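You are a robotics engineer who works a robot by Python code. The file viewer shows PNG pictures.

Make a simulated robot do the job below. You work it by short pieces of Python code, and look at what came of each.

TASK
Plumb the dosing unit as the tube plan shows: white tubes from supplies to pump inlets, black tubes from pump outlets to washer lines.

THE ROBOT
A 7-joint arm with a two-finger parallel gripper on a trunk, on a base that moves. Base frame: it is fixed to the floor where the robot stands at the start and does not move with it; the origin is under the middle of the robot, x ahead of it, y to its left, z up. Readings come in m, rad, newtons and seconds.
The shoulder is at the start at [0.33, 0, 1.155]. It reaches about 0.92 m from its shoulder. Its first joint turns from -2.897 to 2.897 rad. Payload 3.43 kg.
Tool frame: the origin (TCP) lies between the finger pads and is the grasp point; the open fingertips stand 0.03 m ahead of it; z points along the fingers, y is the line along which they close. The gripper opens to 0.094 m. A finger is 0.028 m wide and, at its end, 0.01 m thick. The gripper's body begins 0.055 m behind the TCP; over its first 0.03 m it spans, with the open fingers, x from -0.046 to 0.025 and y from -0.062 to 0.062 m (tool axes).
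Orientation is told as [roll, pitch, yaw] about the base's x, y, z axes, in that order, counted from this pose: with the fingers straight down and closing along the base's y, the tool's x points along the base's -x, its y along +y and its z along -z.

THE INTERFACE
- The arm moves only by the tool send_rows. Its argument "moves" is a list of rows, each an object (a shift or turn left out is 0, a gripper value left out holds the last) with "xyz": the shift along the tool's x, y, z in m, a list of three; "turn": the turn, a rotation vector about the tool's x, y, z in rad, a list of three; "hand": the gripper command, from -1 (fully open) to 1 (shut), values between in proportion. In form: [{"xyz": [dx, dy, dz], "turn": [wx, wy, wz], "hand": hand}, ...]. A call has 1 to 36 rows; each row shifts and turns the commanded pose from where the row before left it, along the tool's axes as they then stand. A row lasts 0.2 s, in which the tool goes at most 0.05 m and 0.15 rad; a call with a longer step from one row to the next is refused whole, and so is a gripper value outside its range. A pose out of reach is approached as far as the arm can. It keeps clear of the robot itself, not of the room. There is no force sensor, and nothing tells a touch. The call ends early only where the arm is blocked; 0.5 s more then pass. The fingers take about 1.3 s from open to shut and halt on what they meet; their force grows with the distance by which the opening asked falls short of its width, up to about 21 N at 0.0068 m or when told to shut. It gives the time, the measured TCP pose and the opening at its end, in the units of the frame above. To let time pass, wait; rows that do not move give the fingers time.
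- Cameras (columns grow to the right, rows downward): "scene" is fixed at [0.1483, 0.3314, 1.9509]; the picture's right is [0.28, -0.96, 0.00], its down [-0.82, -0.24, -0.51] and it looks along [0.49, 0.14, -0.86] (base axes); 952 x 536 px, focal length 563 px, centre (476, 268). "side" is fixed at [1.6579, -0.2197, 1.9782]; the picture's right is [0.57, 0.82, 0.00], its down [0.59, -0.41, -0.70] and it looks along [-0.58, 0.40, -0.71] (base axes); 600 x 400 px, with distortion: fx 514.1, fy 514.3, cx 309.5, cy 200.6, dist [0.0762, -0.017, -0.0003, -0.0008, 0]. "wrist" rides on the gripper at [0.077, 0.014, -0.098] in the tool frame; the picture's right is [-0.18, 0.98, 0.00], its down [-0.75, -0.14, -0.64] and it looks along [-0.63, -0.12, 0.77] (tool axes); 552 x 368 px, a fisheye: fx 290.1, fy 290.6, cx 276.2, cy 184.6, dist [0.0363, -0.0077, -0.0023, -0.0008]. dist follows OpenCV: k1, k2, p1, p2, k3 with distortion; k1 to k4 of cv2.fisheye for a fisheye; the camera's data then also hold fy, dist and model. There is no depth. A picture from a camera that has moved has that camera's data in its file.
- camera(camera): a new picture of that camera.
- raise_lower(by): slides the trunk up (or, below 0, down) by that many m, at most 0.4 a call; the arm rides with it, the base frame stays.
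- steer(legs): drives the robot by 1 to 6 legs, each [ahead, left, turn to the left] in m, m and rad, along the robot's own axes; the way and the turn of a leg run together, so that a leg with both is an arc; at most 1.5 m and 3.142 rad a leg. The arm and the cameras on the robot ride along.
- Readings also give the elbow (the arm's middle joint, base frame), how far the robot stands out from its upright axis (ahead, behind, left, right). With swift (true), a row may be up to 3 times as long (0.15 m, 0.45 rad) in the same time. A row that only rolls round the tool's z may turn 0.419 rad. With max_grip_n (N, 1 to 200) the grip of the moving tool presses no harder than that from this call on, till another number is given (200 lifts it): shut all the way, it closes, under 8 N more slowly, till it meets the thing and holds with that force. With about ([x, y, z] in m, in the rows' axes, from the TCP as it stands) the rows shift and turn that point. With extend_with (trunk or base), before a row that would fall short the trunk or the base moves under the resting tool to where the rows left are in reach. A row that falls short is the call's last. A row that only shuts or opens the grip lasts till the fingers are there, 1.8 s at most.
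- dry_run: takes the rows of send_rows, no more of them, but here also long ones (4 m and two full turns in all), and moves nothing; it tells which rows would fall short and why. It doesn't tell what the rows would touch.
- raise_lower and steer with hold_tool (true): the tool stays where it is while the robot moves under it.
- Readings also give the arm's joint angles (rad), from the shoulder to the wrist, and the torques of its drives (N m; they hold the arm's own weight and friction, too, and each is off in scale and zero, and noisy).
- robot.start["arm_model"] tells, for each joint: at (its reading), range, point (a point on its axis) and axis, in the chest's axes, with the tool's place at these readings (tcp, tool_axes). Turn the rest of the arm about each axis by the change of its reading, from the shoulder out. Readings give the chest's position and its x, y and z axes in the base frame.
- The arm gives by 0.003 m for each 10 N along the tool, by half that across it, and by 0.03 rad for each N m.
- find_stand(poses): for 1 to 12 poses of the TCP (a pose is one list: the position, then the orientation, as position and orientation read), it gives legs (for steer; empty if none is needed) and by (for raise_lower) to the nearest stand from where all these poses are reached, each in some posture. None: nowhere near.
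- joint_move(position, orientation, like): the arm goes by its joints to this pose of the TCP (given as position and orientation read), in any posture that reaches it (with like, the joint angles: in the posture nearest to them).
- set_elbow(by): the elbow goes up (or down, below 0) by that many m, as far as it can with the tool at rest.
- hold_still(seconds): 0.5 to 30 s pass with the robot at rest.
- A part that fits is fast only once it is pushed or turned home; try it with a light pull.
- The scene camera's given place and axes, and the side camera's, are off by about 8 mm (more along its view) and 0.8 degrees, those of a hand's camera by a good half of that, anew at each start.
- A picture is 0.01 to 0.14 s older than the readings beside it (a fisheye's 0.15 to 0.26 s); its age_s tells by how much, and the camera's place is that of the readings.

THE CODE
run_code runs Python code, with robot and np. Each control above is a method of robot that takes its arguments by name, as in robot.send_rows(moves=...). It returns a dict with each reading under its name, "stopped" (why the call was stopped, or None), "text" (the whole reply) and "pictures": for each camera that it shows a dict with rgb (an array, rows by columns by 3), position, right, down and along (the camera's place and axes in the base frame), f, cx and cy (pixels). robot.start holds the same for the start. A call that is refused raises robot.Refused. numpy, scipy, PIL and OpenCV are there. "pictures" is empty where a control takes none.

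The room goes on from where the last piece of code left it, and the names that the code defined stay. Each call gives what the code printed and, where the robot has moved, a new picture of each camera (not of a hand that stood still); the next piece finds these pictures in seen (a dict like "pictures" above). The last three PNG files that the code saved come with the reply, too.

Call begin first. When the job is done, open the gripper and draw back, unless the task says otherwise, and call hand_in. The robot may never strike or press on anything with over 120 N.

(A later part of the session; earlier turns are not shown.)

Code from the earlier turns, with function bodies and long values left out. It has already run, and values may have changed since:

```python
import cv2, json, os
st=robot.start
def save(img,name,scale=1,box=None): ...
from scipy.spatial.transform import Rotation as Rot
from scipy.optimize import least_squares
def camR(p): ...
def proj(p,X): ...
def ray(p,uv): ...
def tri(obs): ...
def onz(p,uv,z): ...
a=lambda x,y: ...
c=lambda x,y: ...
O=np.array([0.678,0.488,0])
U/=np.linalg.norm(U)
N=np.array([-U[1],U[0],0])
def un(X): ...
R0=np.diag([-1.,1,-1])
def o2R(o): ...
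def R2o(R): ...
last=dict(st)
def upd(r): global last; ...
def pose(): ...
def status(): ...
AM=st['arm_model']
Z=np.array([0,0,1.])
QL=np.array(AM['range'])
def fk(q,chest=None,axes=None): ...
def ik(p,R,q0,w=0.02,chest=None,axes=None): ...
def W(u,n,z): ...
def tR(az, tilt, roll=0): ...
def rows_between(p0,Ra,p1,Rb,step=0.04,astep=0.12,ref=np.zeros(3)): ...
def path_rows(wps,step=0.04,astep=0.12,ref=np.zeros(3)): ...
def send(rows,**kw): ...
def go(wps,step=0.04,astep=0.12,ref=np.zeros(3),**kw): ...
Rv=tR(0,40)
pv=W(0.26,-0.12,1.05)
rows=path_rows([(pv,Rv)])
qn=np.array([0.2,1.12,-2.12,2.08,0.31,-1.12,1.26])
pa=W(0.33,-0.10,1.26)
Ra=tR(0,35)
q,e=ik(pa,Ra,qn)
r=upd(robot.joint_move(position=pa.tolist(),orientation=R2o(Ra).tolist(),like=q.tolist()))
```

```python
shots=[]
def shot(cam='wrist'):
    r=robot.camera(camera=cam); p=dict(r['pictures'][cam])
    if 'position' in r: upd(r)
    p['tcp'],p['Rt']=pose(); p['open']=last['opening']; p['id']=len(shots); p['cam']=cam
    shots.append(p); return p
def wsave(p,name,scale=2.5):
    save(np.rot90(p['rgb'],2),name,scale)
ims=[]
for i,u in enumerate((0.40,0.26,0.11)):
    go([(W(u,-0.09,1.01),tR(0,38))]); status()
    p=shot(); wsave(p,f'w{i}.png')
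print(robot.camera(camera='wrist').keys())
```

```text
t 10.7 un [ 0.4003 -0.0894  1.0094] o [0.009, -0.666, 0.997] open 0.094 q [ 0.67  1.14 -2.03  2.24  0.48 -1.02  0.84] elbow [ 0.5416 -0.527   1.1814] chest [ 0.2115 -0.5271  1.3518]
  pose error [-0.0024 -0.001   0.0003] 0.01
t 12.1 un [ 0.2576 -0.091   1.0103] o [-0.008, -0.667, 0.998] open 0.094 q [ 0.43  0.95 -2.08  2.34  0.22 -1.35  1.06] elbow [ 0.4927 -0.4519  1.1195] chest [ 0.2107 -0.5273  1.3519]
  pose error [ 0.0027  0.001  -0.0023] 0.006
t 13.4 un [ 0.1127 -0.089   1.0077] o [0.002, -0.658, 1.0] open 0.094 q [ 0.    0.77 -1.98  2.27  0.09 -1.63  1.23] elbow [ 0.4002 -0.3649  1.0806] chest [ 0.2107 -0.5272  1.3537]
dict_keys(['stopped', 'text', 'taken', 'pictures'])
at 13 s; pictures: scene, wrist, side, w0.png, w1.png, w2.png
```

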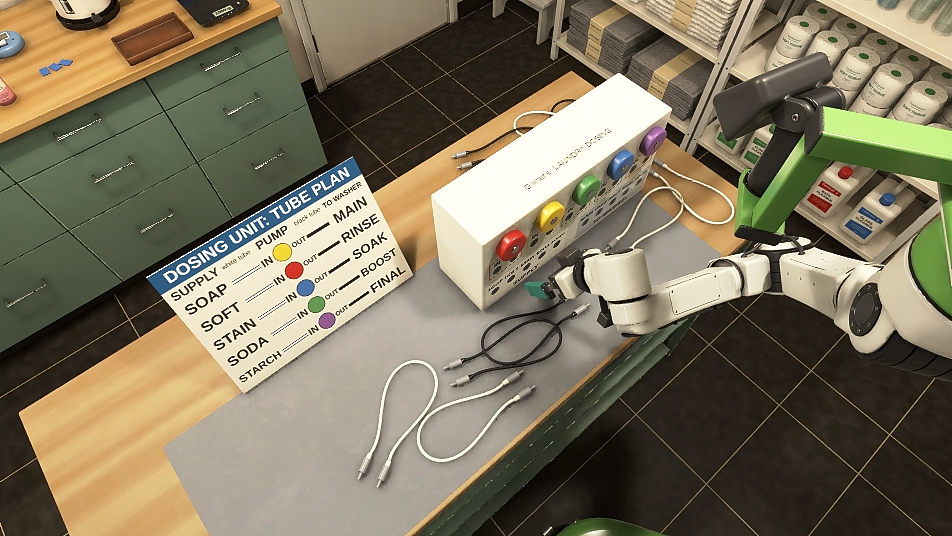

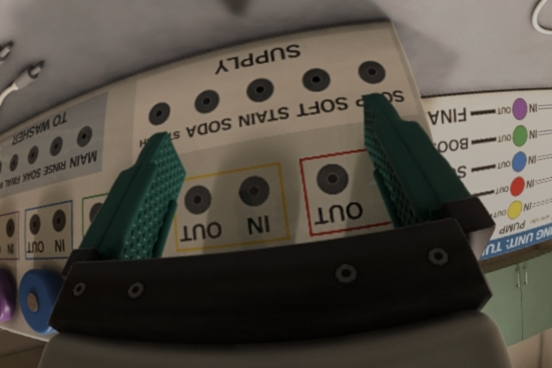

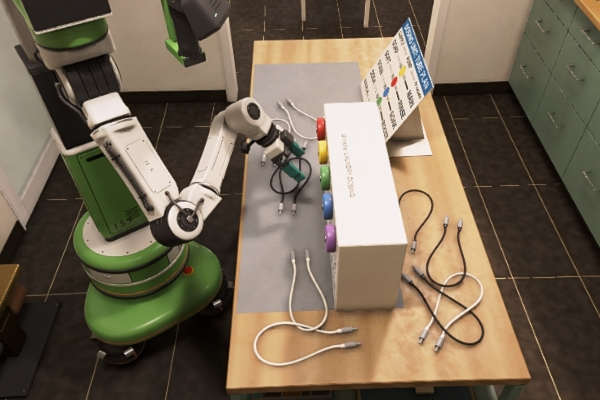

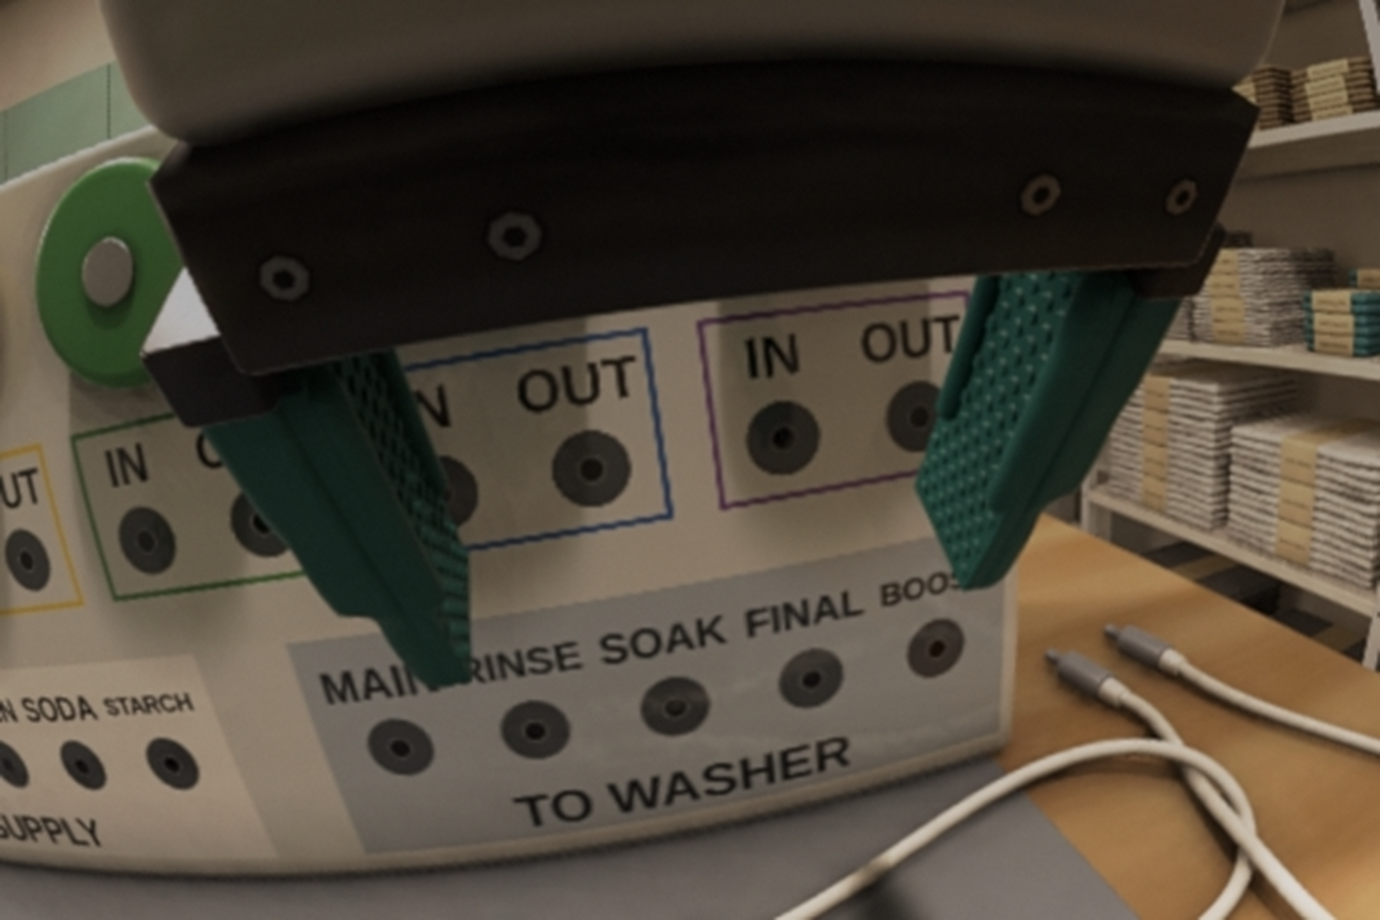

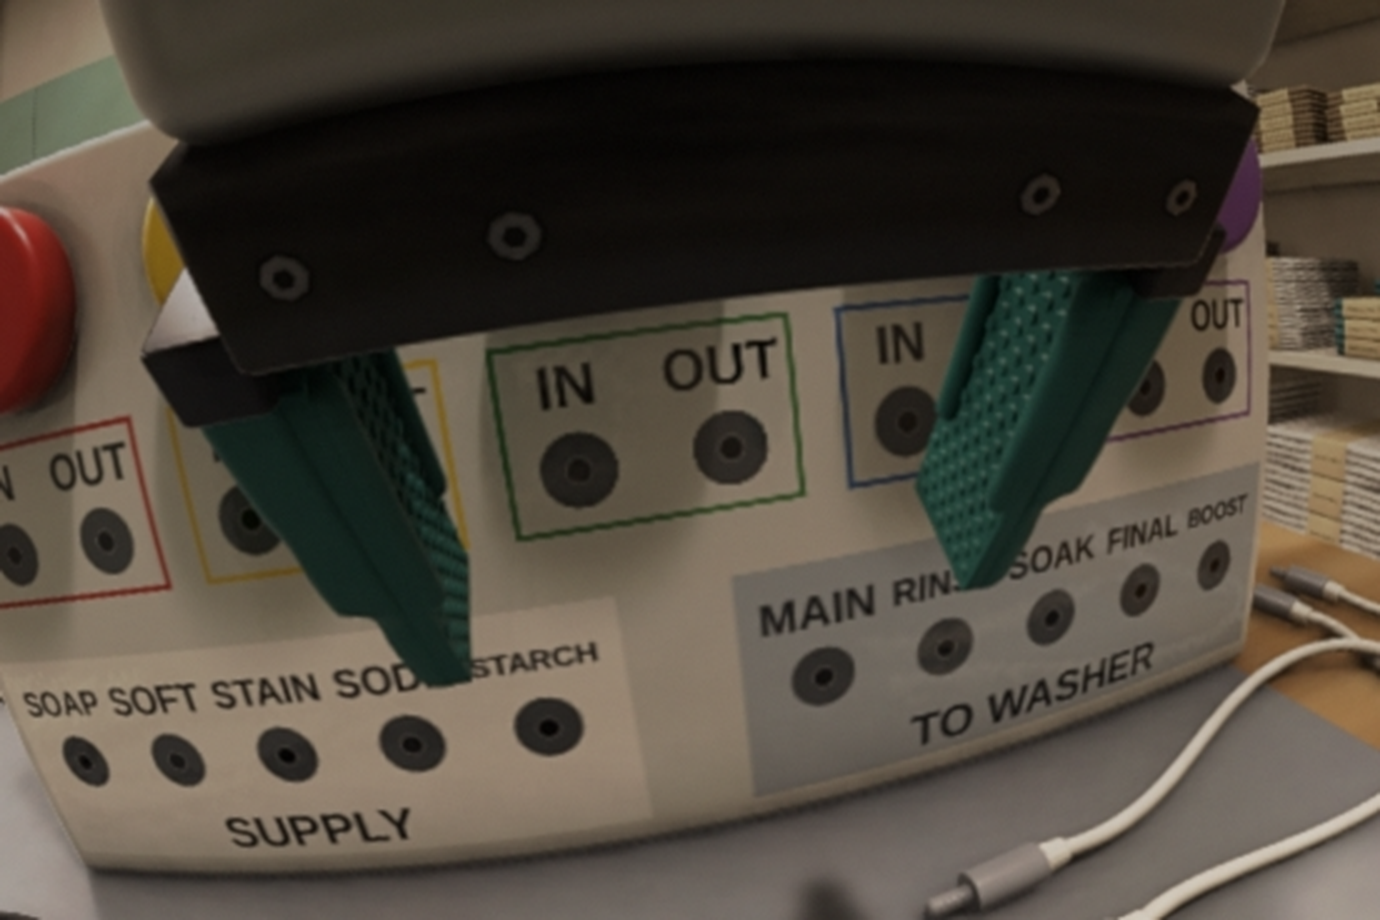

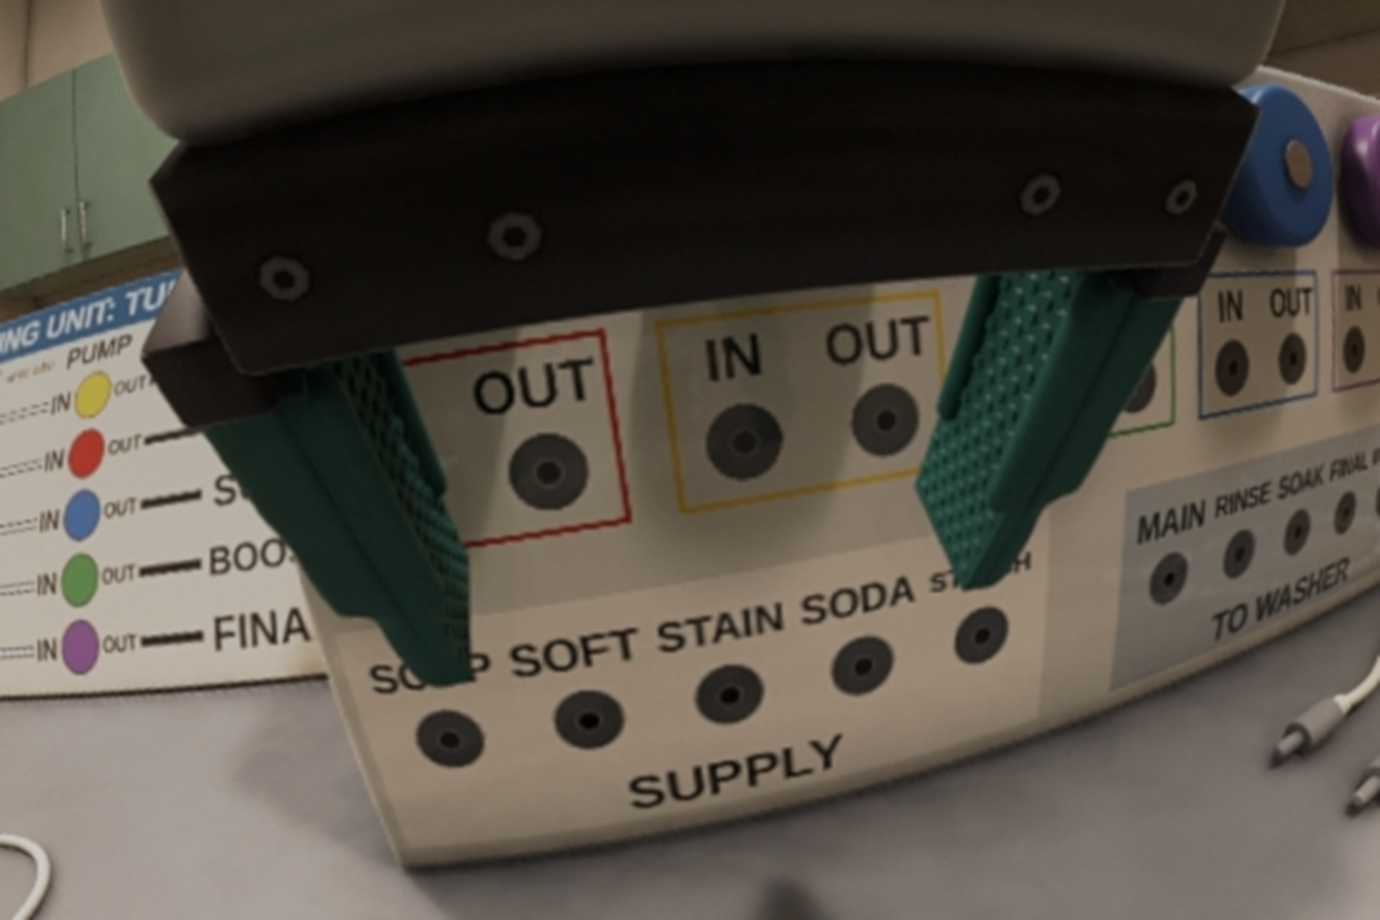

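```python
def wp(x,y,s=2.5): return (551-((x+.5)/s-.5), 367-((y+.5)/s-.5))
s0,s1,s2=shots[:3]
man={'L1':[(s1,(86,761)),(s2,(450,739))],'L2':[(s1,(178,760)),(s2,(589,719))],'L5':[(s0,(172,763)),(s1,(548,727)),(s2,(982,635))],
'L6':[(s0,(400,747)),(s1,(823,676)),(s2,(1168,578))],'L10':[(s0,(935,648)),(s1,(1213,565))],'U2':[(s1,(106,540)),(s2,(548,471))],'U5':[(s0,(146,540)),(s1,(579,469))],'U10':[(s0,(919,416)),(s1,(1219,375))],'U1':[(s1,(15,554))]}
for k,v in man.items():
    if len(v)>1:
        X,res=tri([(p,wp(*uv)) for p,uv in v]); print(k,un(X),res)
for p in shots: print(p['Rt'].T@(p['position']-p['tcp']), (camR(p)@p['Rt']).ravel(), p['age_s'])
views=[(0.11,-0.10,1.06,20,30,0),(0.20,-0.07,0.97,-25,35,0),(0.26,-0.13,1.02,0,20,0),(0.30,-0.09,1.0,0,35,25),(0.34,-0.09,1.0,0,35,-25),(0.42,-0.09,1.0,30,35,0),(0.40,-0.07,0.96,0,35,0),(0.42,-0.10,1.04,-25,45,0)]
for u,n,z,az,t,ro in views:
    go([(W(u,n,z),tR(az,t,ro))]); status(); shot()
```

```text
L1 [ 0.033  -0.0105  0.9121] [0.0007, 0.0007]
L2 [ 0.079  -0.0107  0.913 ] [0.0008, 0.0008]
L5 [ 0.2152 -0.0113  0.9149] [0.0006, 0.0004, 0.0009]
L6 [ 0.3051 -0.0102  0.9157] [0.0007, 0.0003, 0.0009]
L10 [ 0.4849 -0.0078  0.9166] [0.0003, 0.0003]
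U2 [ 0.0804 -0.0106  0.9943] [0.0009, 0.0009]
U5 [ 0.238  -0.012   0.9951] [0.0002, 0.0002]
U10 [ 0.4817 -0.0071  0.9966] [0.0001, 0.0001]
[ 0.0763  0.0152 -0.0973] [-0.1827  0.9832 -0.0004 -0.7529 -0.1401 -0.6429 -0.6321 -0.1172  0.7659] 0.191
[ 0.0776  0.013  -0.096 ] [-0.1824  0.9832 -0.0022 -0.7529 -0.1412 -0.6428 -0.6324 -0.1155  0.766 ] 0.21
[ 0.0774  0.0165 -0.0992] [-0.1849  0.9828 -0.0013 -0.7526 -0.1426 -0.6428 -0.6319 -0.1178  0.766 ] 0.196
  pose error [-0.0009 -0.0014  0.0018] 0.008
t 14.7 un [ 0.1091 -0.1014  1.0618] o [-0.002, -0.531, 1.351] open 0.094 q [-0.01  0.94 -1.81  2.42  0.51 -1.61  0.98] elbow [ 0.4379 -0.3318  1.1266] chest [ 0.2107 -0.5272  1.3536]
t 16.6 un [ 0.2008 -0.07    0.9699] o [0.005, -0.604, 0.558] open 0.094 q [ 0.1   0.71 -1.93  2.12  0.06 -1.71  1.42] elbow [ 0.4027 -0.3867  1.0636] chest [ 0.2109 -0.5272  1.3532]
t 18.1 un [ 0.2594 -0.1302  1.0192] o [-0.004, -0.35, 1.006] open 0.094 q [ 0.38  0.93 -1.89  2.42  0.61 -1.68  0.99] elbow [ 0.4899 -0.4346  1.1204] chest [ 0.2117 -0.5276  1.3515]
t 19.5 un [ 0.3006 -0.0888  0.9995] o [0.511, -0.547, 0.71] open 0.094 q [ 0.71  0.78 -1.88  2.27  0.75 -1.14  0.71] elbow [ 0.4631 -0.5272  1.0817] chest [ 0.2117 -0.5276  1.3515]
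t 21.4 un [ 0.3406 -0.0901  1.0009] o [-0.515, -0.548, 1.29] open 0.094 q [ 0.45  0.92 -2.08  2.25  0.04 -1.56  0.77] elbow [ 0.4881 -0.4617  1.114 ] chest [ 0.2118 -0.5277  1.352 ]
t 23.2 un [ 0.4191 -0.0901  0.9994] o [0.0, -0.609, 1.52] open 0.094 q [ 0.64  1.29 -1.96  2.11  1.09 -0.79  0.06] elbow [ 0.5619 -0.5171  1.2373] chest [ 0.2117 -0.5276  1.3517]
t 24.6 un [ 0.4005 -0.0715  0.9603] o [0.002, -0.611, 0.997] open 0.094 q [ 0.64  0.95 -1.97  2.09  0.49 -1.08  0.67] elbow [ 0.5048 -0.5106  1.1269] chest [ 0.2101 -0.5279  1.3534]
t 26.5 un [ 0.4188 -0.0994  1.0393] o [0.007, -0.786, 0.559] open 0.094 q [ 0.73  0.8  -1.94  2.29  0.11 -1.4   1.  ] elbow [ 0.4737 -0.5342  1.0853] chest [ 0.21   -0.5278  1.3538]
at 26 s; pictures: scene, wrist, side
```

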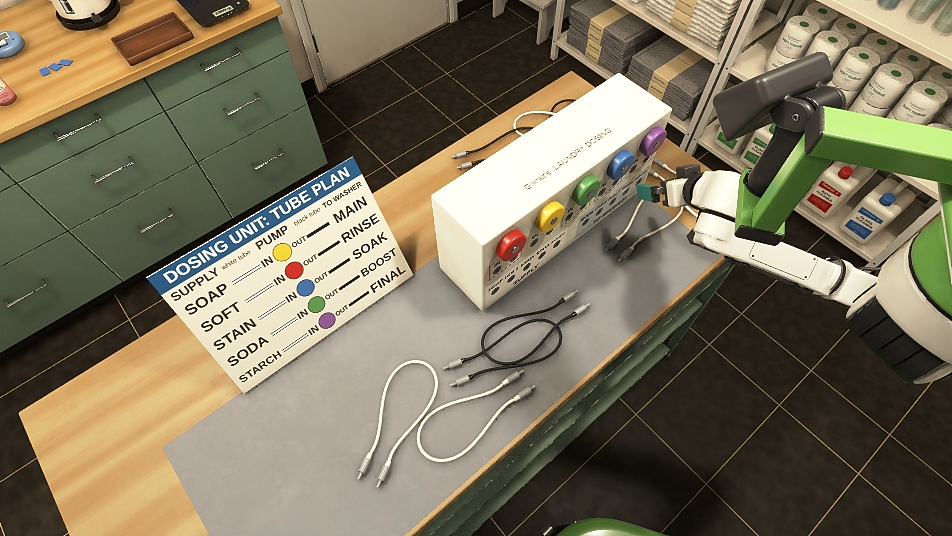

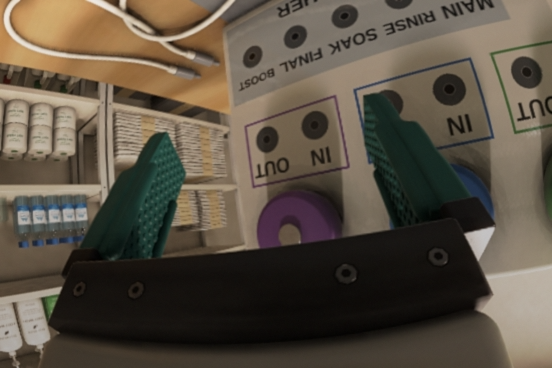

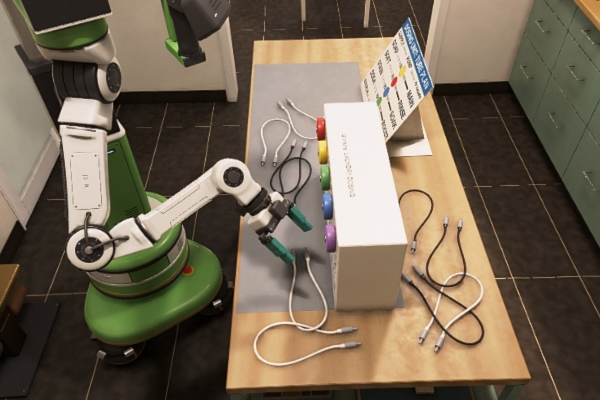

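```python
names=[f'L{i}' for i in range(1,11)]+[f'U{i}' for i in range(1,11)]
SK={}
for i in range(5): SK[f'L{i+1}']=W(0.034+0.045*i,-0.0105,0.914); SK[f'L{i+6}']=W(0.305+0.045*i,-0.0095,0.916)
for k in range(5):
    for j in range(2): SK[f'U{2*k+j+1}']=W(0.036+0.1005*k+0.044*j,-0.0105,0.995)
def warp(p,c,ex,ey,nx,ny,res,gray=False):
    xs=(np.arange(nx)-(nx-1)/2)*res; ys=(np.arange(ny)-(ny-1)/2)*res
    X=c+xs[None,:,None]*ex+ys[:,None,None]*ey
    uv=proj(p,X.reshape(-1,3)).reshape(ny,nx,2).astype(np.float32)
    im=np.ascontiguousarray(p['rgb']).astype(np.float32)
    if gray: im=im.mean(2)
    out=cv2.remap(im,uv[...,0],uv[...,1],cv2.INTER_CUBIC,borderValue=0)
    return np.clip(out,0,255)
RES=0.00025
def disc_t(r=0.0113,half=0.0145):
    n=int(half/RES)*2+1; y,x=np.mgrid[:n,:n]-(n-1)/2; d=np.hypot(x,y)*RES
    t=np.clip((d-r)/0.0012+.5,0,1); t-=0.3*np.clip((0.003-d)/0.001+.5,0,1); return t.astype(np.float32)
TM=disc_t()
def find_sock(p,X,search=0.008):
    n=TM.shape[0]+2*int(search/RES)
    uv=proj(p,X)[0]
    if not(15<uv[0]<537 and 15<uv[1]<353): return None
    g=warp(p,X,U,-Z,n,n,RES,True)
    m=cv2.matchTemplate(g,TM,cv2.TM_CCOEFF_NORMED); _,mx,_,(x,y)=cv2.minMaxLoc(m)
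    if x in(0,m.shape[1]-1) or y in(0,m.shape[0]-1): return None
    dx=(m[y,x-1]-m[y,x+1])/(2*(m[y,x-1]-2*m[y,x]+m[y,x+1])); dy=(m[y-1,x]-m[y+1,x])/(2*(m[y-1,x]-2*m[y,x]+m[y+1,x]))
    c=(m.shape[0]-1)/2
    Xf=X+U*(x+dx-c)*RES-Z*(y+dy-c)*RES
    return proj(p,Xf)[0],mx,Xf
obs=[]
for p in shots:
    s=''
    for k in names:
        f=find_sock(p,SK[k])
        if f and f[1]>0.93 and np.linalg.norm(SK[k]-p['position'])<0.36: obs.append((p['id'],k,f[0])); s+=f' {k}:{f[1]:.2f}'
    print(p['id'],s)
save(warp(shots[1],W(0.26,-0.0105,0.96),U,-Z,1400,500,0.0004),'a.png')
```

```text
0  L4:0.98 L5:0.99 L6:0.99 L7:0.99 L8:0.98 L9:0.98 L10:0.98 U5:0.99 U9:0.97
1  L1:0.99 L2:0.99 L3:0.99 L4:0.99 L5:0.99 L6:0.99 L7:0.98 L8:0.97 L9:0.97 L10:0.97 U2:0.99 U5:0.99
2  L1:0.99 L2:0.99 L3:0.99 L4:0.99 L5:0.98 L6:0.97 L7:0.97 U2:0.98 U3:0.98 U4:0.95 U7:0.98
3  L1:0.98 L2:0.98 L3:0.98 L4:0.98 L5:0.97 L6:0.96 U1:0.99 U2:0.98 U3:0.98 U5:0.98
4  L2:0.99 L3:0.99 L5:0.99 L6:0.98
5  L1:0.98 L2:0.98 L5:0.98 L6:0.98 L7:0.97 U1:0.99
6  L3:0.99 L4:0.99 L5:0.99 L6:0.98 U1:0.99 U2:0.98 U3:0.99
7  L4:0.99 L5:0.99 L7:0.99 L8:0.99 L9:0.98 L10:0.98 U7:0.99
8  L6:0.98 L7:0.97 L8:0.97 L9:0.97 L10:0.97 U7:0.97 U9:0.94
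9  L5:0.98 L8:0.98 L9:0.98 U5:0.99
10  L9:0.98 L10:0.98 U7:0.99 U9:0.98
at 26 s; pictures: a.png
```

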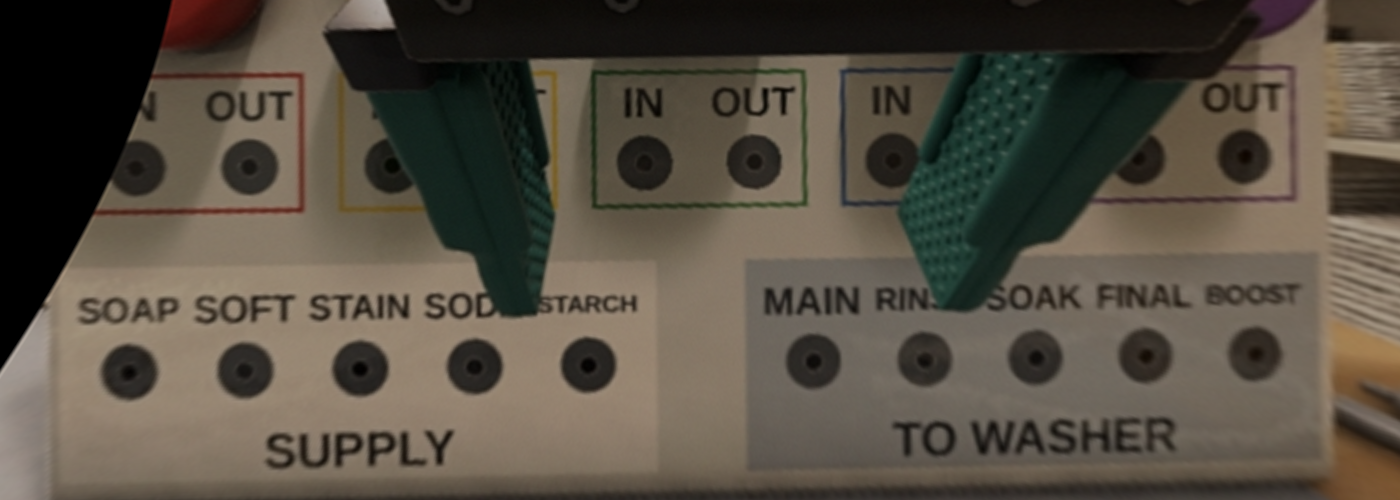

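```python
# nominal mount from the averages
Mn_t=np.mean([p['Rt'].T@(p['position']-p['tcp']) for p in shots],0)
Mn_R=Rot.from_matrix([p['Rt'].T@camR(p).T for p in shots]).mean().as_matrix()  # cam->tool
print(Mn_t,Mn_R.T)
def withpose(p,pos,Rc):
    q=dict(p); q['position']=pos; q['right'],q['down'],q['along']=Rc.T; return q
def BA(obs,use='both',verbose=True):
    ids=sorted(set(o[0] for o in obs)); idx={i:k for k,i in enumerate(ids)}
    def unpack(x):
        mt=Mn_t+x[0:3]; mR=Mn_R@Rot.from_rotvec(x[3:6]).as_matrix()
        yaw=x[6]; Uu=U*np.cos(yaw)+N*np.sin(yaw); Nn=np.cross(Z,Uu)
        sk={}
        for i in range(10):
            uL=x[10]+x[11]*i+(x[12] if i>=5 else 0); uU=x[13]+x[14]*(i//2)+x[15]*(i%2)
            sk[f'L{i+1}']=O+Uu*uL+Nn*x[7]+Z*x[8]; sk[f'U{i+1}']=O+Uu*uU+Nn*x[7]+Z*x[9]
        return mt,mR,sk,Uu,Nn
    def res(x,split=False):
        mt,mR,sk,_,_=unpack(x); r1=[];r2=[];r3=[]
        for i in ids:
            p=shots[i]; d=x[16+6*idx[i]:22+6*idx[i]]
            tp=p['tcp']+d[:3]; tRr=Rot.from_rotvec(d[3:]).as_matrix()@p['Rt']
            q=withpose(p,tp+tRr@mt,tRr@mR)
            oo=[o for o in obs if o[0]==i]
            r1.append((proj(q,[sk[o[1]] for o in oo])-np.array([o[2] for o in oo])).ravel())
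            r2.append(d)
            r3.append(np.r_[tp+tRr@Mn_t-p['position'],Rot.from_matrix(tRr@Mn_R@camR(p)).as_rotvec()])
        r1=np.concatenate(r1);r2=np.array(r2);r3=np.array(r3)
        if split: return r1,r2,r3
        sg=np.array([.0008]*3+[.003]*3)
        out=[r1/0.2,x[:3]/0.005,x[3:6]/0.008]
        if use in('both','tcp'): out.append((r2/sg).ravel())
        if use in('both','cam'): out.append((r3/sg).ravel())
        return np.concatenate(out)
    x0=np.r_[np.zeros(7),-0.0105,0.915,0.995,0.034,0.045,0.045,0.036,0.1,0.044,np.zeros(6*len(ids))]
    s=least_squares(res,x0,x_scale=0.001)
    r1,r2,r3=res(s.x,True)
    if verbose:
        print(use,'px rms',r1.std(),'tcp res',r2.std(0),'cam res',r3.std(0)); print(s.x[:16]); print(' sd',np.sqrt(np.diag(np.linalg.inv(s.jac.T@s.jac)))[:16])
    return unpack(s.x),s.x,(r1,r2,r3)
for use in('tcp','cam','both'): out=BA(obs,use)
print(out[2][1]);print(out[2][2])
```

```text
[ 0.0766  0.0153 -0.098 ] [[-0.1839  0.9829  0.0006]
 [-0.7536 -0.1406 -0.6421]
 [-0.6311 -0.1186  0.7666]]
tcp px rms 0.0633515286394755 tcp res [0.001  0.0004 0.0008 0.0041 0.0059 0.0034] cam res [0.0008 0.0006 0.0008 0.0045 0.0058 0.0035]
[-0.0064  0.0027  0.0034 -0.0055  0.0012  0.0108  0.009  -0.0047  0.9179  0.9981  0.0319  0.0451  0.045   0.0349  0.1001  0.044 ]
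 sd [0.0011 0.0009 0.0011 0.0017 0.0022 0.0011 0.0021 0.0011 0.0013 0.0012 0.001  0.0001 0.0001 0.001  0.0002 0.0002]
cam px rms 0.06300552437746476 tcp res [0.0011 0.0005 0.0008 0.0046 0.0055 0.0035] cam res [0.0006 0.0004 0.0006 0.005  0.0055 0.0034]
[-0.006   0.002   0.0046 -0.0054  0.0024  0.0104  0.0104 -0.0052  0.917   0.997   0.0329  0.045   0.0449  0.036   0.0999  0.0438]
 sd [0.0012 0.0009 0.0012 0.0017 0.0022 0.0012 0.0022 0.0012 0.0014 0.0013 0.0011 0.0001 0.0001 0.0011 0.0002 0.0002]
both px rms 0.08464991549531918 tcp res [0.0011 0.0004 0.0008 0.0041 0.0054 0.0031] cam res [0.0007 0.0005 0.0006 0.0046 0.0054 0.0031]
[-0.0062  0.0023  0.0036 -0.0056  0.0016  0.0108  0.0095 -0.005   0.9178  0.9979  0.0323  0.045   0.0449  0.0354  0.1001  0.0439]
 sd [0.0008 0.0007 0.0009 0.0014 0.0017 0.0009 0.0016 0.0009 0.001  0.001  0.0008 0.0001 0.0001 0.0008 0.0002 0.0001]
[[ 0.0009  0.0005 -0.0004  0.0002 -0.0019 -0.    ]
 [ 0.0018 -0.0004 -0.0012  0.0004 -0.0016 -0.0003]
 [-0.0005 -0.0002  0.0008  0.0005 -0.0021 -0.0009]
 [ 0.0009 -0.0004 -0.0012 -0.0023 -0.0003 -0.0052]
 [-0.0005  0.0007 -0.001  -0.0036 -0.0025  0.007 ]
 [ 0.0007 -0.0001  0.0001 -0.0015 -0.0016  0.0014]
 [-0.0012 -0.     -0.     -0.0039 -0.0033  0.0007]
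 [-0.0018  0.0007  0.0002  0.0124  0.0167 -0.0031]
 [-0.0006 -0.0006  0.0006 -0.0008 -0.0014 -0.0008]
 [-0.0006  0.0002  0.0011 -0.0004 -0.0007  0.0039]
 [ 0.001  -0.0005  0.0008 -0.0004 -0.0017 -0.0016]]
[[ 0.0005 -0.     -0.0002 -0.0008 -0.0011 -0.0015]
 [-0.0004  0.0005  0.0007 -0.0014 -0.0018 -0.0032]
 [ 0.0011  0.0003  0.     -0.0018 -0.0032 -0.0011]
 [-0.0003 -0.     -0.0007 -0.0017  0.0013 -0.0043]
 [-0.0014  0.0004 -0.0013 -0.0035 -0.0007  0.0066]
 [-0.0004 -0.0005  0.0004  0.0004 -0.0018  0.0005]
 [ 0.0003 -0.0001 -0.0002 -0.0026 -0.0025  0.001 ]
 [ 0.0007  0.0011  0.0006  0.0139  0.0165 -0.0018]
 [-0.0006 -0.0006 -0.0004 -0.0011 -0.0014  0.0016]
 [-0.0001 -0.0005  0.0003 -0.0019 -0.0026  0.0044]
 [ 0.0003 -0.0004  0.0009  0.0005 -0.0033 -0.0013]]
at 26 s; pictures: none, as the robot has not moved
```

```python
def shot(cam='wrist',wait=0.5):
    if wait: upd(robot.hold_still(seconds=wait))
    r=robot.camera(camera=cam); p=dict(r['pictures'][cam])
    p['tcp'],p['Rt']=pose(); p['open']=last['opening']; p['id']=len(shots); p['cam']=cam; p['q']=last['joint angles']
    shots.append(p); return p
(mt,mR,SK,_,_),_,_=out
n0=len(shots)
views=[(0.40,-0.09,1.02,0,35,0),(0.40,-0.08,1.0,35,30,0),(0.36,-0.09,1.03,0,30,35),(0.30,-0.09,1.03,0,30,-35),(0.28,-0.10,1.06,0,15,0),(0.26,-0.08,1.01,0,50,0),(0.24,-0.08,1.0,-40,30,0),(0.21,-0.07,0.97,0,35,0),(0.16,-0.08,1.0,40,30,0),(0.12,-0.09,1.03,0,35,35),(0.12,-0.09,1.03,0,35,-30),(0.08,-0.07,0.97,0,35,0),(0.1,-0.10,1.05,-20,20,0),(0.14,-0.07,1.04,0,35,0)]
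for u,n,z,az,t,ro in views:
    go([(W(u,n,z),tR(az,t,ro))]); p=shot(); 
    if last['elbow'][2]<1.03: status()
obs=[]
for p in shots[n0:]:
    s=''
    for k in names:
        f=find_sock(p,SK[k],0.014)
        if f and f[1]>0.95 and np.linalg.norm(SK[k]-p['position'])<0.36: obs.append((p['id'],k,f[0])); s+=f' {k}'
    print(p['id'],s)
for use in('tcp','cam','both'): out=BA(obs,use)
print(out[2][1]);print(out[2][2])
```

```text
pose error [0.     0.0001 0.002 ] 0.005
  pose error [ 0.0006  0.0017 -0.0013] 0.003
  pose error [-0.0012 -0.0027  0.0001] 0.004
t 49.3 un [ 0.1195 -0.0895  1.0283] o [0.71, -0.489, 0.613] open 0.094 q [ 0.45  0.53 -1.93  2.36  0.45 -1.25  1.02] elbow [ 0.3825 -0.473   1.0275] chest [ 0.2101 -0.5272  1.3532]
  pose error [0.0035 0.0006 0.0014] 0.006
11  L4 L5 L6 L7 L8 L9 L10 U5 U9
12  L6 L7 L8 L9 L10 U7
13  L5 L6 L7 U3 U4 U7
14  L4 L5 L7 L8 L9 L10 U3 U7 U9
15  L2 L3 L6 L7 U2 U5 U7
16  L1 L2 L3 L4 L5 L6 L7 L8 L9 U2 U3 U5 U9
17  L4 L5 L6 L7 L8 L9 U7
18  L1 L2 L4 L5 L8 U1 U9
19  L1 L2 L3 L4 L5 U2 U3
20  L1 L2 L3 L7 U1 U2 U3
21  L1 L3 L4 L5 U3 U4 U5
22  L2 L3
23  L1 L2 L3 L4 L5 U3 U4 U5
24  L1 L2 L3 L4 L5 L6 U3 U4 U7
tcp px rms 0.04845858891646874 tcp res [0.0006 0.0004 0.0005 0.0011 0.0006 0.001 ] cam res [0.0007 0.0007 0.0007 0.0014 0.0011 0.0012]
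[-0.0065  0.0032  0.0064 -0.0082  0.0007  0.0102  0.0087 -0.0027  0.9166  0.9967  0.0315  0.045   0.045   0.0346  0.1001  0.0439]
 sd [0.0007 0.0006 0.0007 0.0013 0.0019 0.001  0.0018 0.0008 0.0007 0.0007 0.0007 0.0001 0.0001 0.0007 0.0002 0.0001]
cam px rms 0.04802243474825479 tcp res [0.0007 0.0007 0.0006 0.0012 0.001  0.0011] cam res [0.0005 0.0005 0.0004 0.0011 0.0012 0.0007]
[-0.0062  0.0038  0.0063 -0.0075  0.0022  0.0094  0.0102 -0.0041  0.9163  0.9963  0.0315  0.045   0.045   0.0346  0.0999  0.0438]
 sd [0.0008 0.0006 0.0008 0.0013 0.0019 0.0011 0.0019 0.0008 0.0008 0.0007 0.0007 0.0001 0.0001 0.0007 0.0002 0.0001]
both px rms 0.048551308939283784 tcp res [0.0006 0.0006 0.0005 0.001  0.0008 0.001 ] cam res [0.0006 0.0006 0.0005 0.0011 0.0011 0.0009]
[-0.0064  0.0036  0.0065 -0.0078  0.0008  0.0099  0.0091 -0.0032  0.9164  0.9964  0.0316  0.045   0.045   0.0346  0.1     0.0439]
 sd [0.0005 0.0005 0.0005 0.0011 0.0014 0.0008 0.0014 0.0006 0.0005 0.0005 0.0005 0.0001 0.0001 0.0005 0.0002 0.0001]
[[ 0.0004  0.0001 -0.0006  0.0011  0.0001 -0.0009]
 [ 0.0001  0.0004  0.0004  0.0006  0.0006 -0.0011]
 [ 0.0007 -0.     -0.0005  0.0007  0.0002  0.0001]
 [ 0.0007 -0.0008  0.0005  0.      0.0011 -0.0011]
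 [ 0.0004  0.0001 -0.001   0.0012  0.0015  0.002 ]
 [-0.0007 -0.0008  0.0001 -0.0007 -0.0008 -0.001 ]
 [ 0.0005  0.0002 -0.0002 -0.0001 -0.0014 -0.0002]
 [-0.0007 -0.0008  0.0001  0.001  -0.0001  0.0017]
 [ 0.0005  0.0007 -0.001   0.0013  0.0003 -0.001 ]
 [ 0.0002 -0.0006 -0.0001  0.0028 -0.0001  0.0006]
 [ 0.0004 -0.0009 -0.     -0.0015  0.0004  0.    ]
 [-0.0008 -0.0005  0.0001 -0.0005 -0.0004  0.0004]
 [ 0.0009 -0.0013  0.0001  0.0013 -0.0015 -0.0005]
 [-0.0011 -0.0006 -0.0011  0.0006 -0.0008  0.0004]]
[[-0.0003  0.0007 -0.0001 -0.0001  0.0001  0.    ]
 [-0.0003 -0.0005 -0.0005 -0.0013  0.0004  0.0013]
 [-0.0001 -0.0004  0.0012  0.0026  0.0003 -0.0011]
 [-0.      0.001  -0.0005 -0.0019 -0.0023 -0.0007]
 [-0.0011  0.0002  0.0006 -0.0001  0.0019  0.0006]
 [ 0.0011  0.001  -0.0001 -0.001  -0.0001  0.0004]
 [-0.0004 -0.0004  0.0002 -0.0005 -0.0007  0.0015]
 [ 0.0002  0.001   0.0002 -0.0009  0.0001  0.0012]
 [ 0.0002 -0.0002  0.0005  0.0005 -0.001   0.    ]
 [-0.0006  0.0002  0.0004  0.0002  0.0004 -0.0004]
 [-0.001   0.0009  0.0002  0.0017  0.0004  0.0004]
 [ 0.0001  0.0008 -0.0005  0.0003  0.0015  0.001 ]
 [ 0.     -0.0002  0.001   0.0002 -0.0017 -0.0015]
 [ 0.0007  0.0006  0.0004 -0.0008 -0.0003  0.0005]]
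at 58 s; pictures: scene, wrist, side
```

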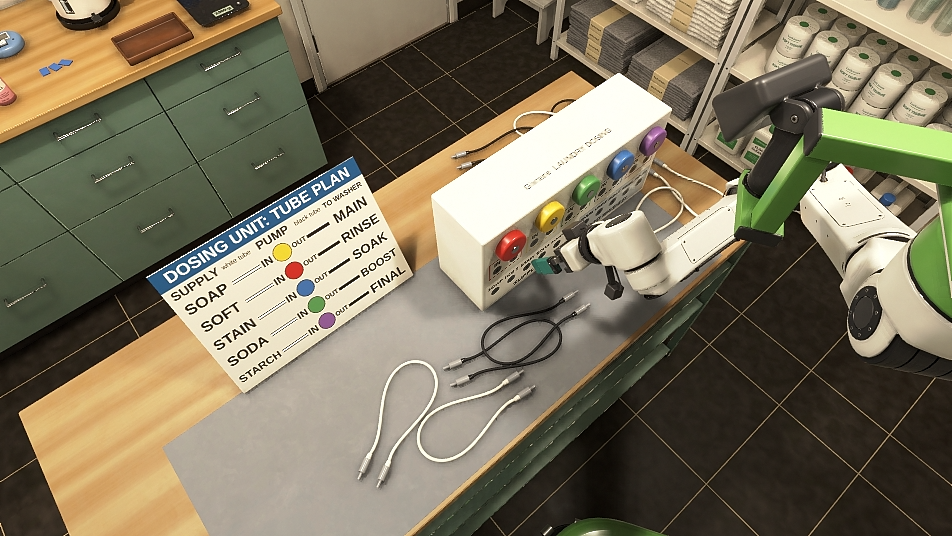

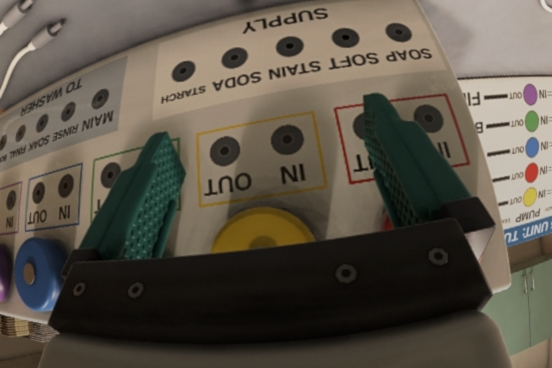

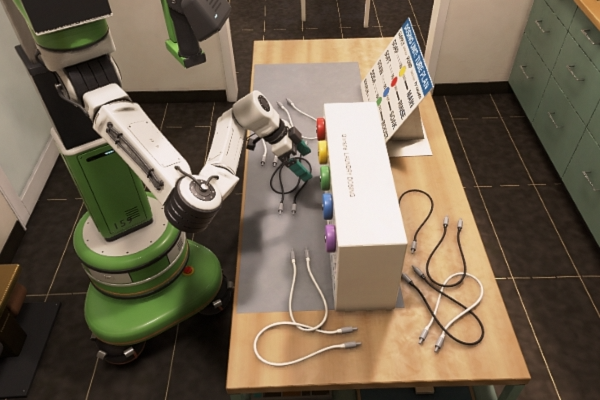

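```python
(mt,mR,SK,Uu,Nn),xx,_=out
O=O+Nn*xx[7]; U=Uu; N=Nn
print(O,U,N,mt); print({k:un(v).round(4).tolist() for k,v in SK.items()})
def toolpose(p):
    Rc=camR(p).T@Mn_R.T; 
    Ra=Rot.from_matrix([Rc,p['Rt']]).mean().as_matrix()
    return (p['tcp']+p['position']-Ra@Mn_t)/2, Ra
def cal(p):
    if p.get('cal'): return p
    tp,Ra=toolpose(p); q=withpose(p,tp+Ra@mt,Ra@mR); q['tp'],q['Ra']=tp,Ra; q['cal']=True; return q
def pnp(p,thr=0.95,maxd=0.36,verbose=False,skip=()):
    p=cal(p); oo=[]
    for k in names:
        if k in skip or np.linalg.norm(SK[k]-p['position'])>maxd: continue
        f=find_sock(p,SK[k],0.005)
        if f and f[1]>thr: oo.append((k,f[0]))
    def mk(d):
        tp=p['tp']+d[:3]; Ra=Rot.from_rotvec(d[3:]).as_matrix()@p['Ra']; q=withpose(p,tp+Ra@mt,Ra@mR); q['tp'],q['Ra']=tp,Ra; return q
    if not oo: p['nsock']=0; return p
    def res(d): return np.r_[(proj(mk(d),[SK[o[0]] for o in oo])-np.array([o[1] for o in oo])).ravel()/0.15,d[:3]/0.0007,d[3:]/0.001]
    s=least_squares(res,np.zeros(6),x_scale=0.001,loss='soft_l1',f_scale=2); q=mk(s.x); q['nsock']=len(oo); q['d']=s.x
    if verbose: print('pnp',[o[0] for o in oo],s.x,'rms',np.std(s.fun[:-6])*.15)
    return q
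def tdir(R):
    # azimuth, tilt, roll in degrees
    y=R[:,1]; az=np.degrees(np.arctan2(-(y@N),-(y@U))); return np.round([az,np.degrees(np.arccos(-R[2,2])),np.degrees(np.arcsin(y[2]))],2)
for d in [(0,0,0),(0,0,0),(0,0.002,0),(0,-0.002,0),(0,0.0005,0),(0,0.0005,0),(0,0.02,0),(0,-0.021,0),(0.002,0,0),(-0.002,0,0)]:
    upd(robot.send_rows(moves=[{'xyz':list(d)}])); q=pnp(shot()); print(d,un(q['tp']),tdir(q['Ra']),q['nsock'],un(q['tcp']))
```

```text
[0.6763 0.4853 0.    ] [ 0.8459 -0.5333  0.    ] [ 0.5333  0.8459 -0.    ] [ 0.0702  0.0189 -0.0915]
{'L1': [0.0316, 0.0, 0.9164], 'U1': [0.0346, -0.0, 0.9964], 'L2': [0.0766, 0.0, 0.9164], 'U2': [0.0785, -0.0, 0.9964], 'L3': [0.1216, -0.0, 0.9164], 'U3': [0.1346, 0.0, 0.9964], 'L4': [0.1666, 0.0, 0.9164], 'U4': [0.1785, 0.0, 0.9964], 'L5': [0.2115, 0.0, 0.9164], 'U5': [0.2346, -0.0, 0.9964], 'L6': [0.3015, 0.0, 0.9164], 'U6': [0.2784, -0.0, 0.9964], 'L7': [0.3465, -0.0, 0.9164], 'U7': [0.3346, 0.0, 0.9964], 'L8': [0.3915, -0.0, 0.9164], 'U8': [0.3784, 0.0, 0.9964], 'L9': [0.4365, 0.0, 0.9164], 'U9': [0.4345, 0.0, 0.9964], 'L10': [0.4815, -0.0, 0.9164], 'U10': [0.4784, -0.0, 0.9964]}
(0, 0, 0) [ 0.1418 -0.0687  1.0401] [-0.3  34.77  0.32] 10 [ 0.1426 -0.0676  1.0413]
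(0, 0, 0) [ 0.1418 -0.0687  1.0402] [-0.3  34.77  0.32] 10 [ 0.1426 -0.0676  1.0413]
(0, 0.002, 0) [ 0.1397 -0.068   1.0397] [-0.31 34.77  0.32] 10 [ 0.14   -0.0684  1.0399]
(0, -0.002, 0) [ 0.1416 -0.068   1.0397] [-0.32 34.78  0.31] 10 [ 0.1419 -0.0681  1.0392]
(0, 0.0005, 0) [ 0.1415 -0.068   1.0397] [-0.32 34.78  0.31] 10 [ 0.1418 -0.0681  1.0392]
(0, 0.0005, 0) [ 0.1402 -0.068   1.0404] [-0.3  34.82  0.3 ] 10 [ 0.1402 -0.0683  1.0403]
(0, 0.02, 0) [ 0.1205 -0.0679  1.0399] [-0.27 34.8   0.33] 10 [ 0.1199 -0.0676  1.0399]
(0, -0.021, 0) [ 0.1421 -0.0679  1.0404] [-0.27 34.8   0.34] 10 [ 0.1417 -0.0678  1.0404]
(0.002, 0, 0) [ 0.1414 -0.0699  1.039 ] [-0.32 34.76  0.31] 9 [ 0.14   -0.0699  1.0386]
(-0.002, 0, 0) [ 0.1415 -0.0681  1.0408] [-0.31 34.81  0.32] 10 [ 0.1416 -0.0682  1.0415]
at 68 s; pictures: scene, wrist, side
```

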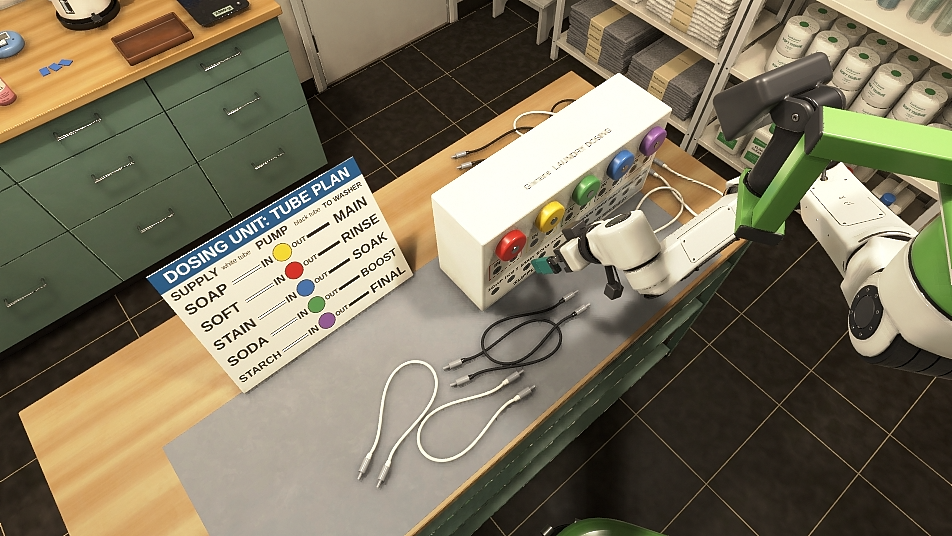

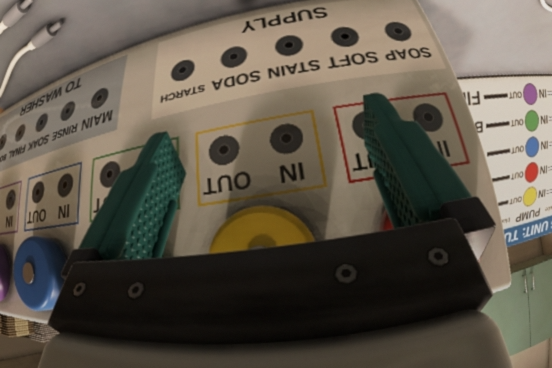

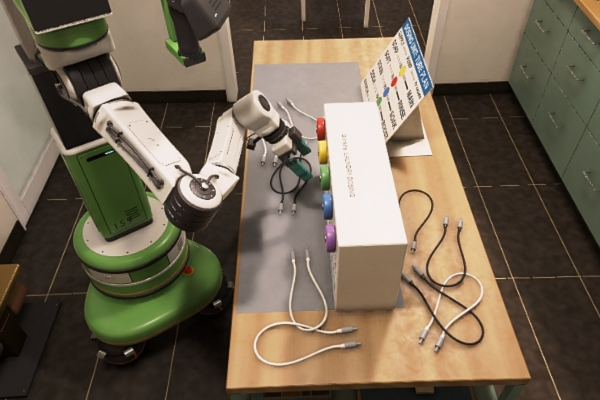

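```python
def hv(op): return float(np.clip(1-2*op/0.094,-1,1))
def grip(op,**kw): return upd(robot.send_rows(moves=[{'hand':hv(op)}],**kw))
go([(W(0.14,-0.10,1.04),tR(0,35))])
fs=[]
for op in (0.094,0.05,0.03,0.014,0.0):
    grip(op); p=shot(); fs.append(p); print(op,last['opening'],p['id'])
save(np.hstack([np.rot90(p['rgb'],2)[100:330,150:420] for p in fs[2:]]),'a.png',2.3)
s=shot('scene',0); save(s['rgb'],'b.png',6,(500,190,700,340))
s=shot('side',0); save(s['rgb'],'c.png',8,(210,80,340,200))
```

```text
pose error [-0.0001  0.0003 -0.0035] 0.005
0.094 0.094 35
0.05 0.0506 36
0.03 0.0307 37
0.014 0.0143 38
0.0 0.0002 39
at 75 s; pictures: scene, wrist, side, a.png, b.png, c.png
```

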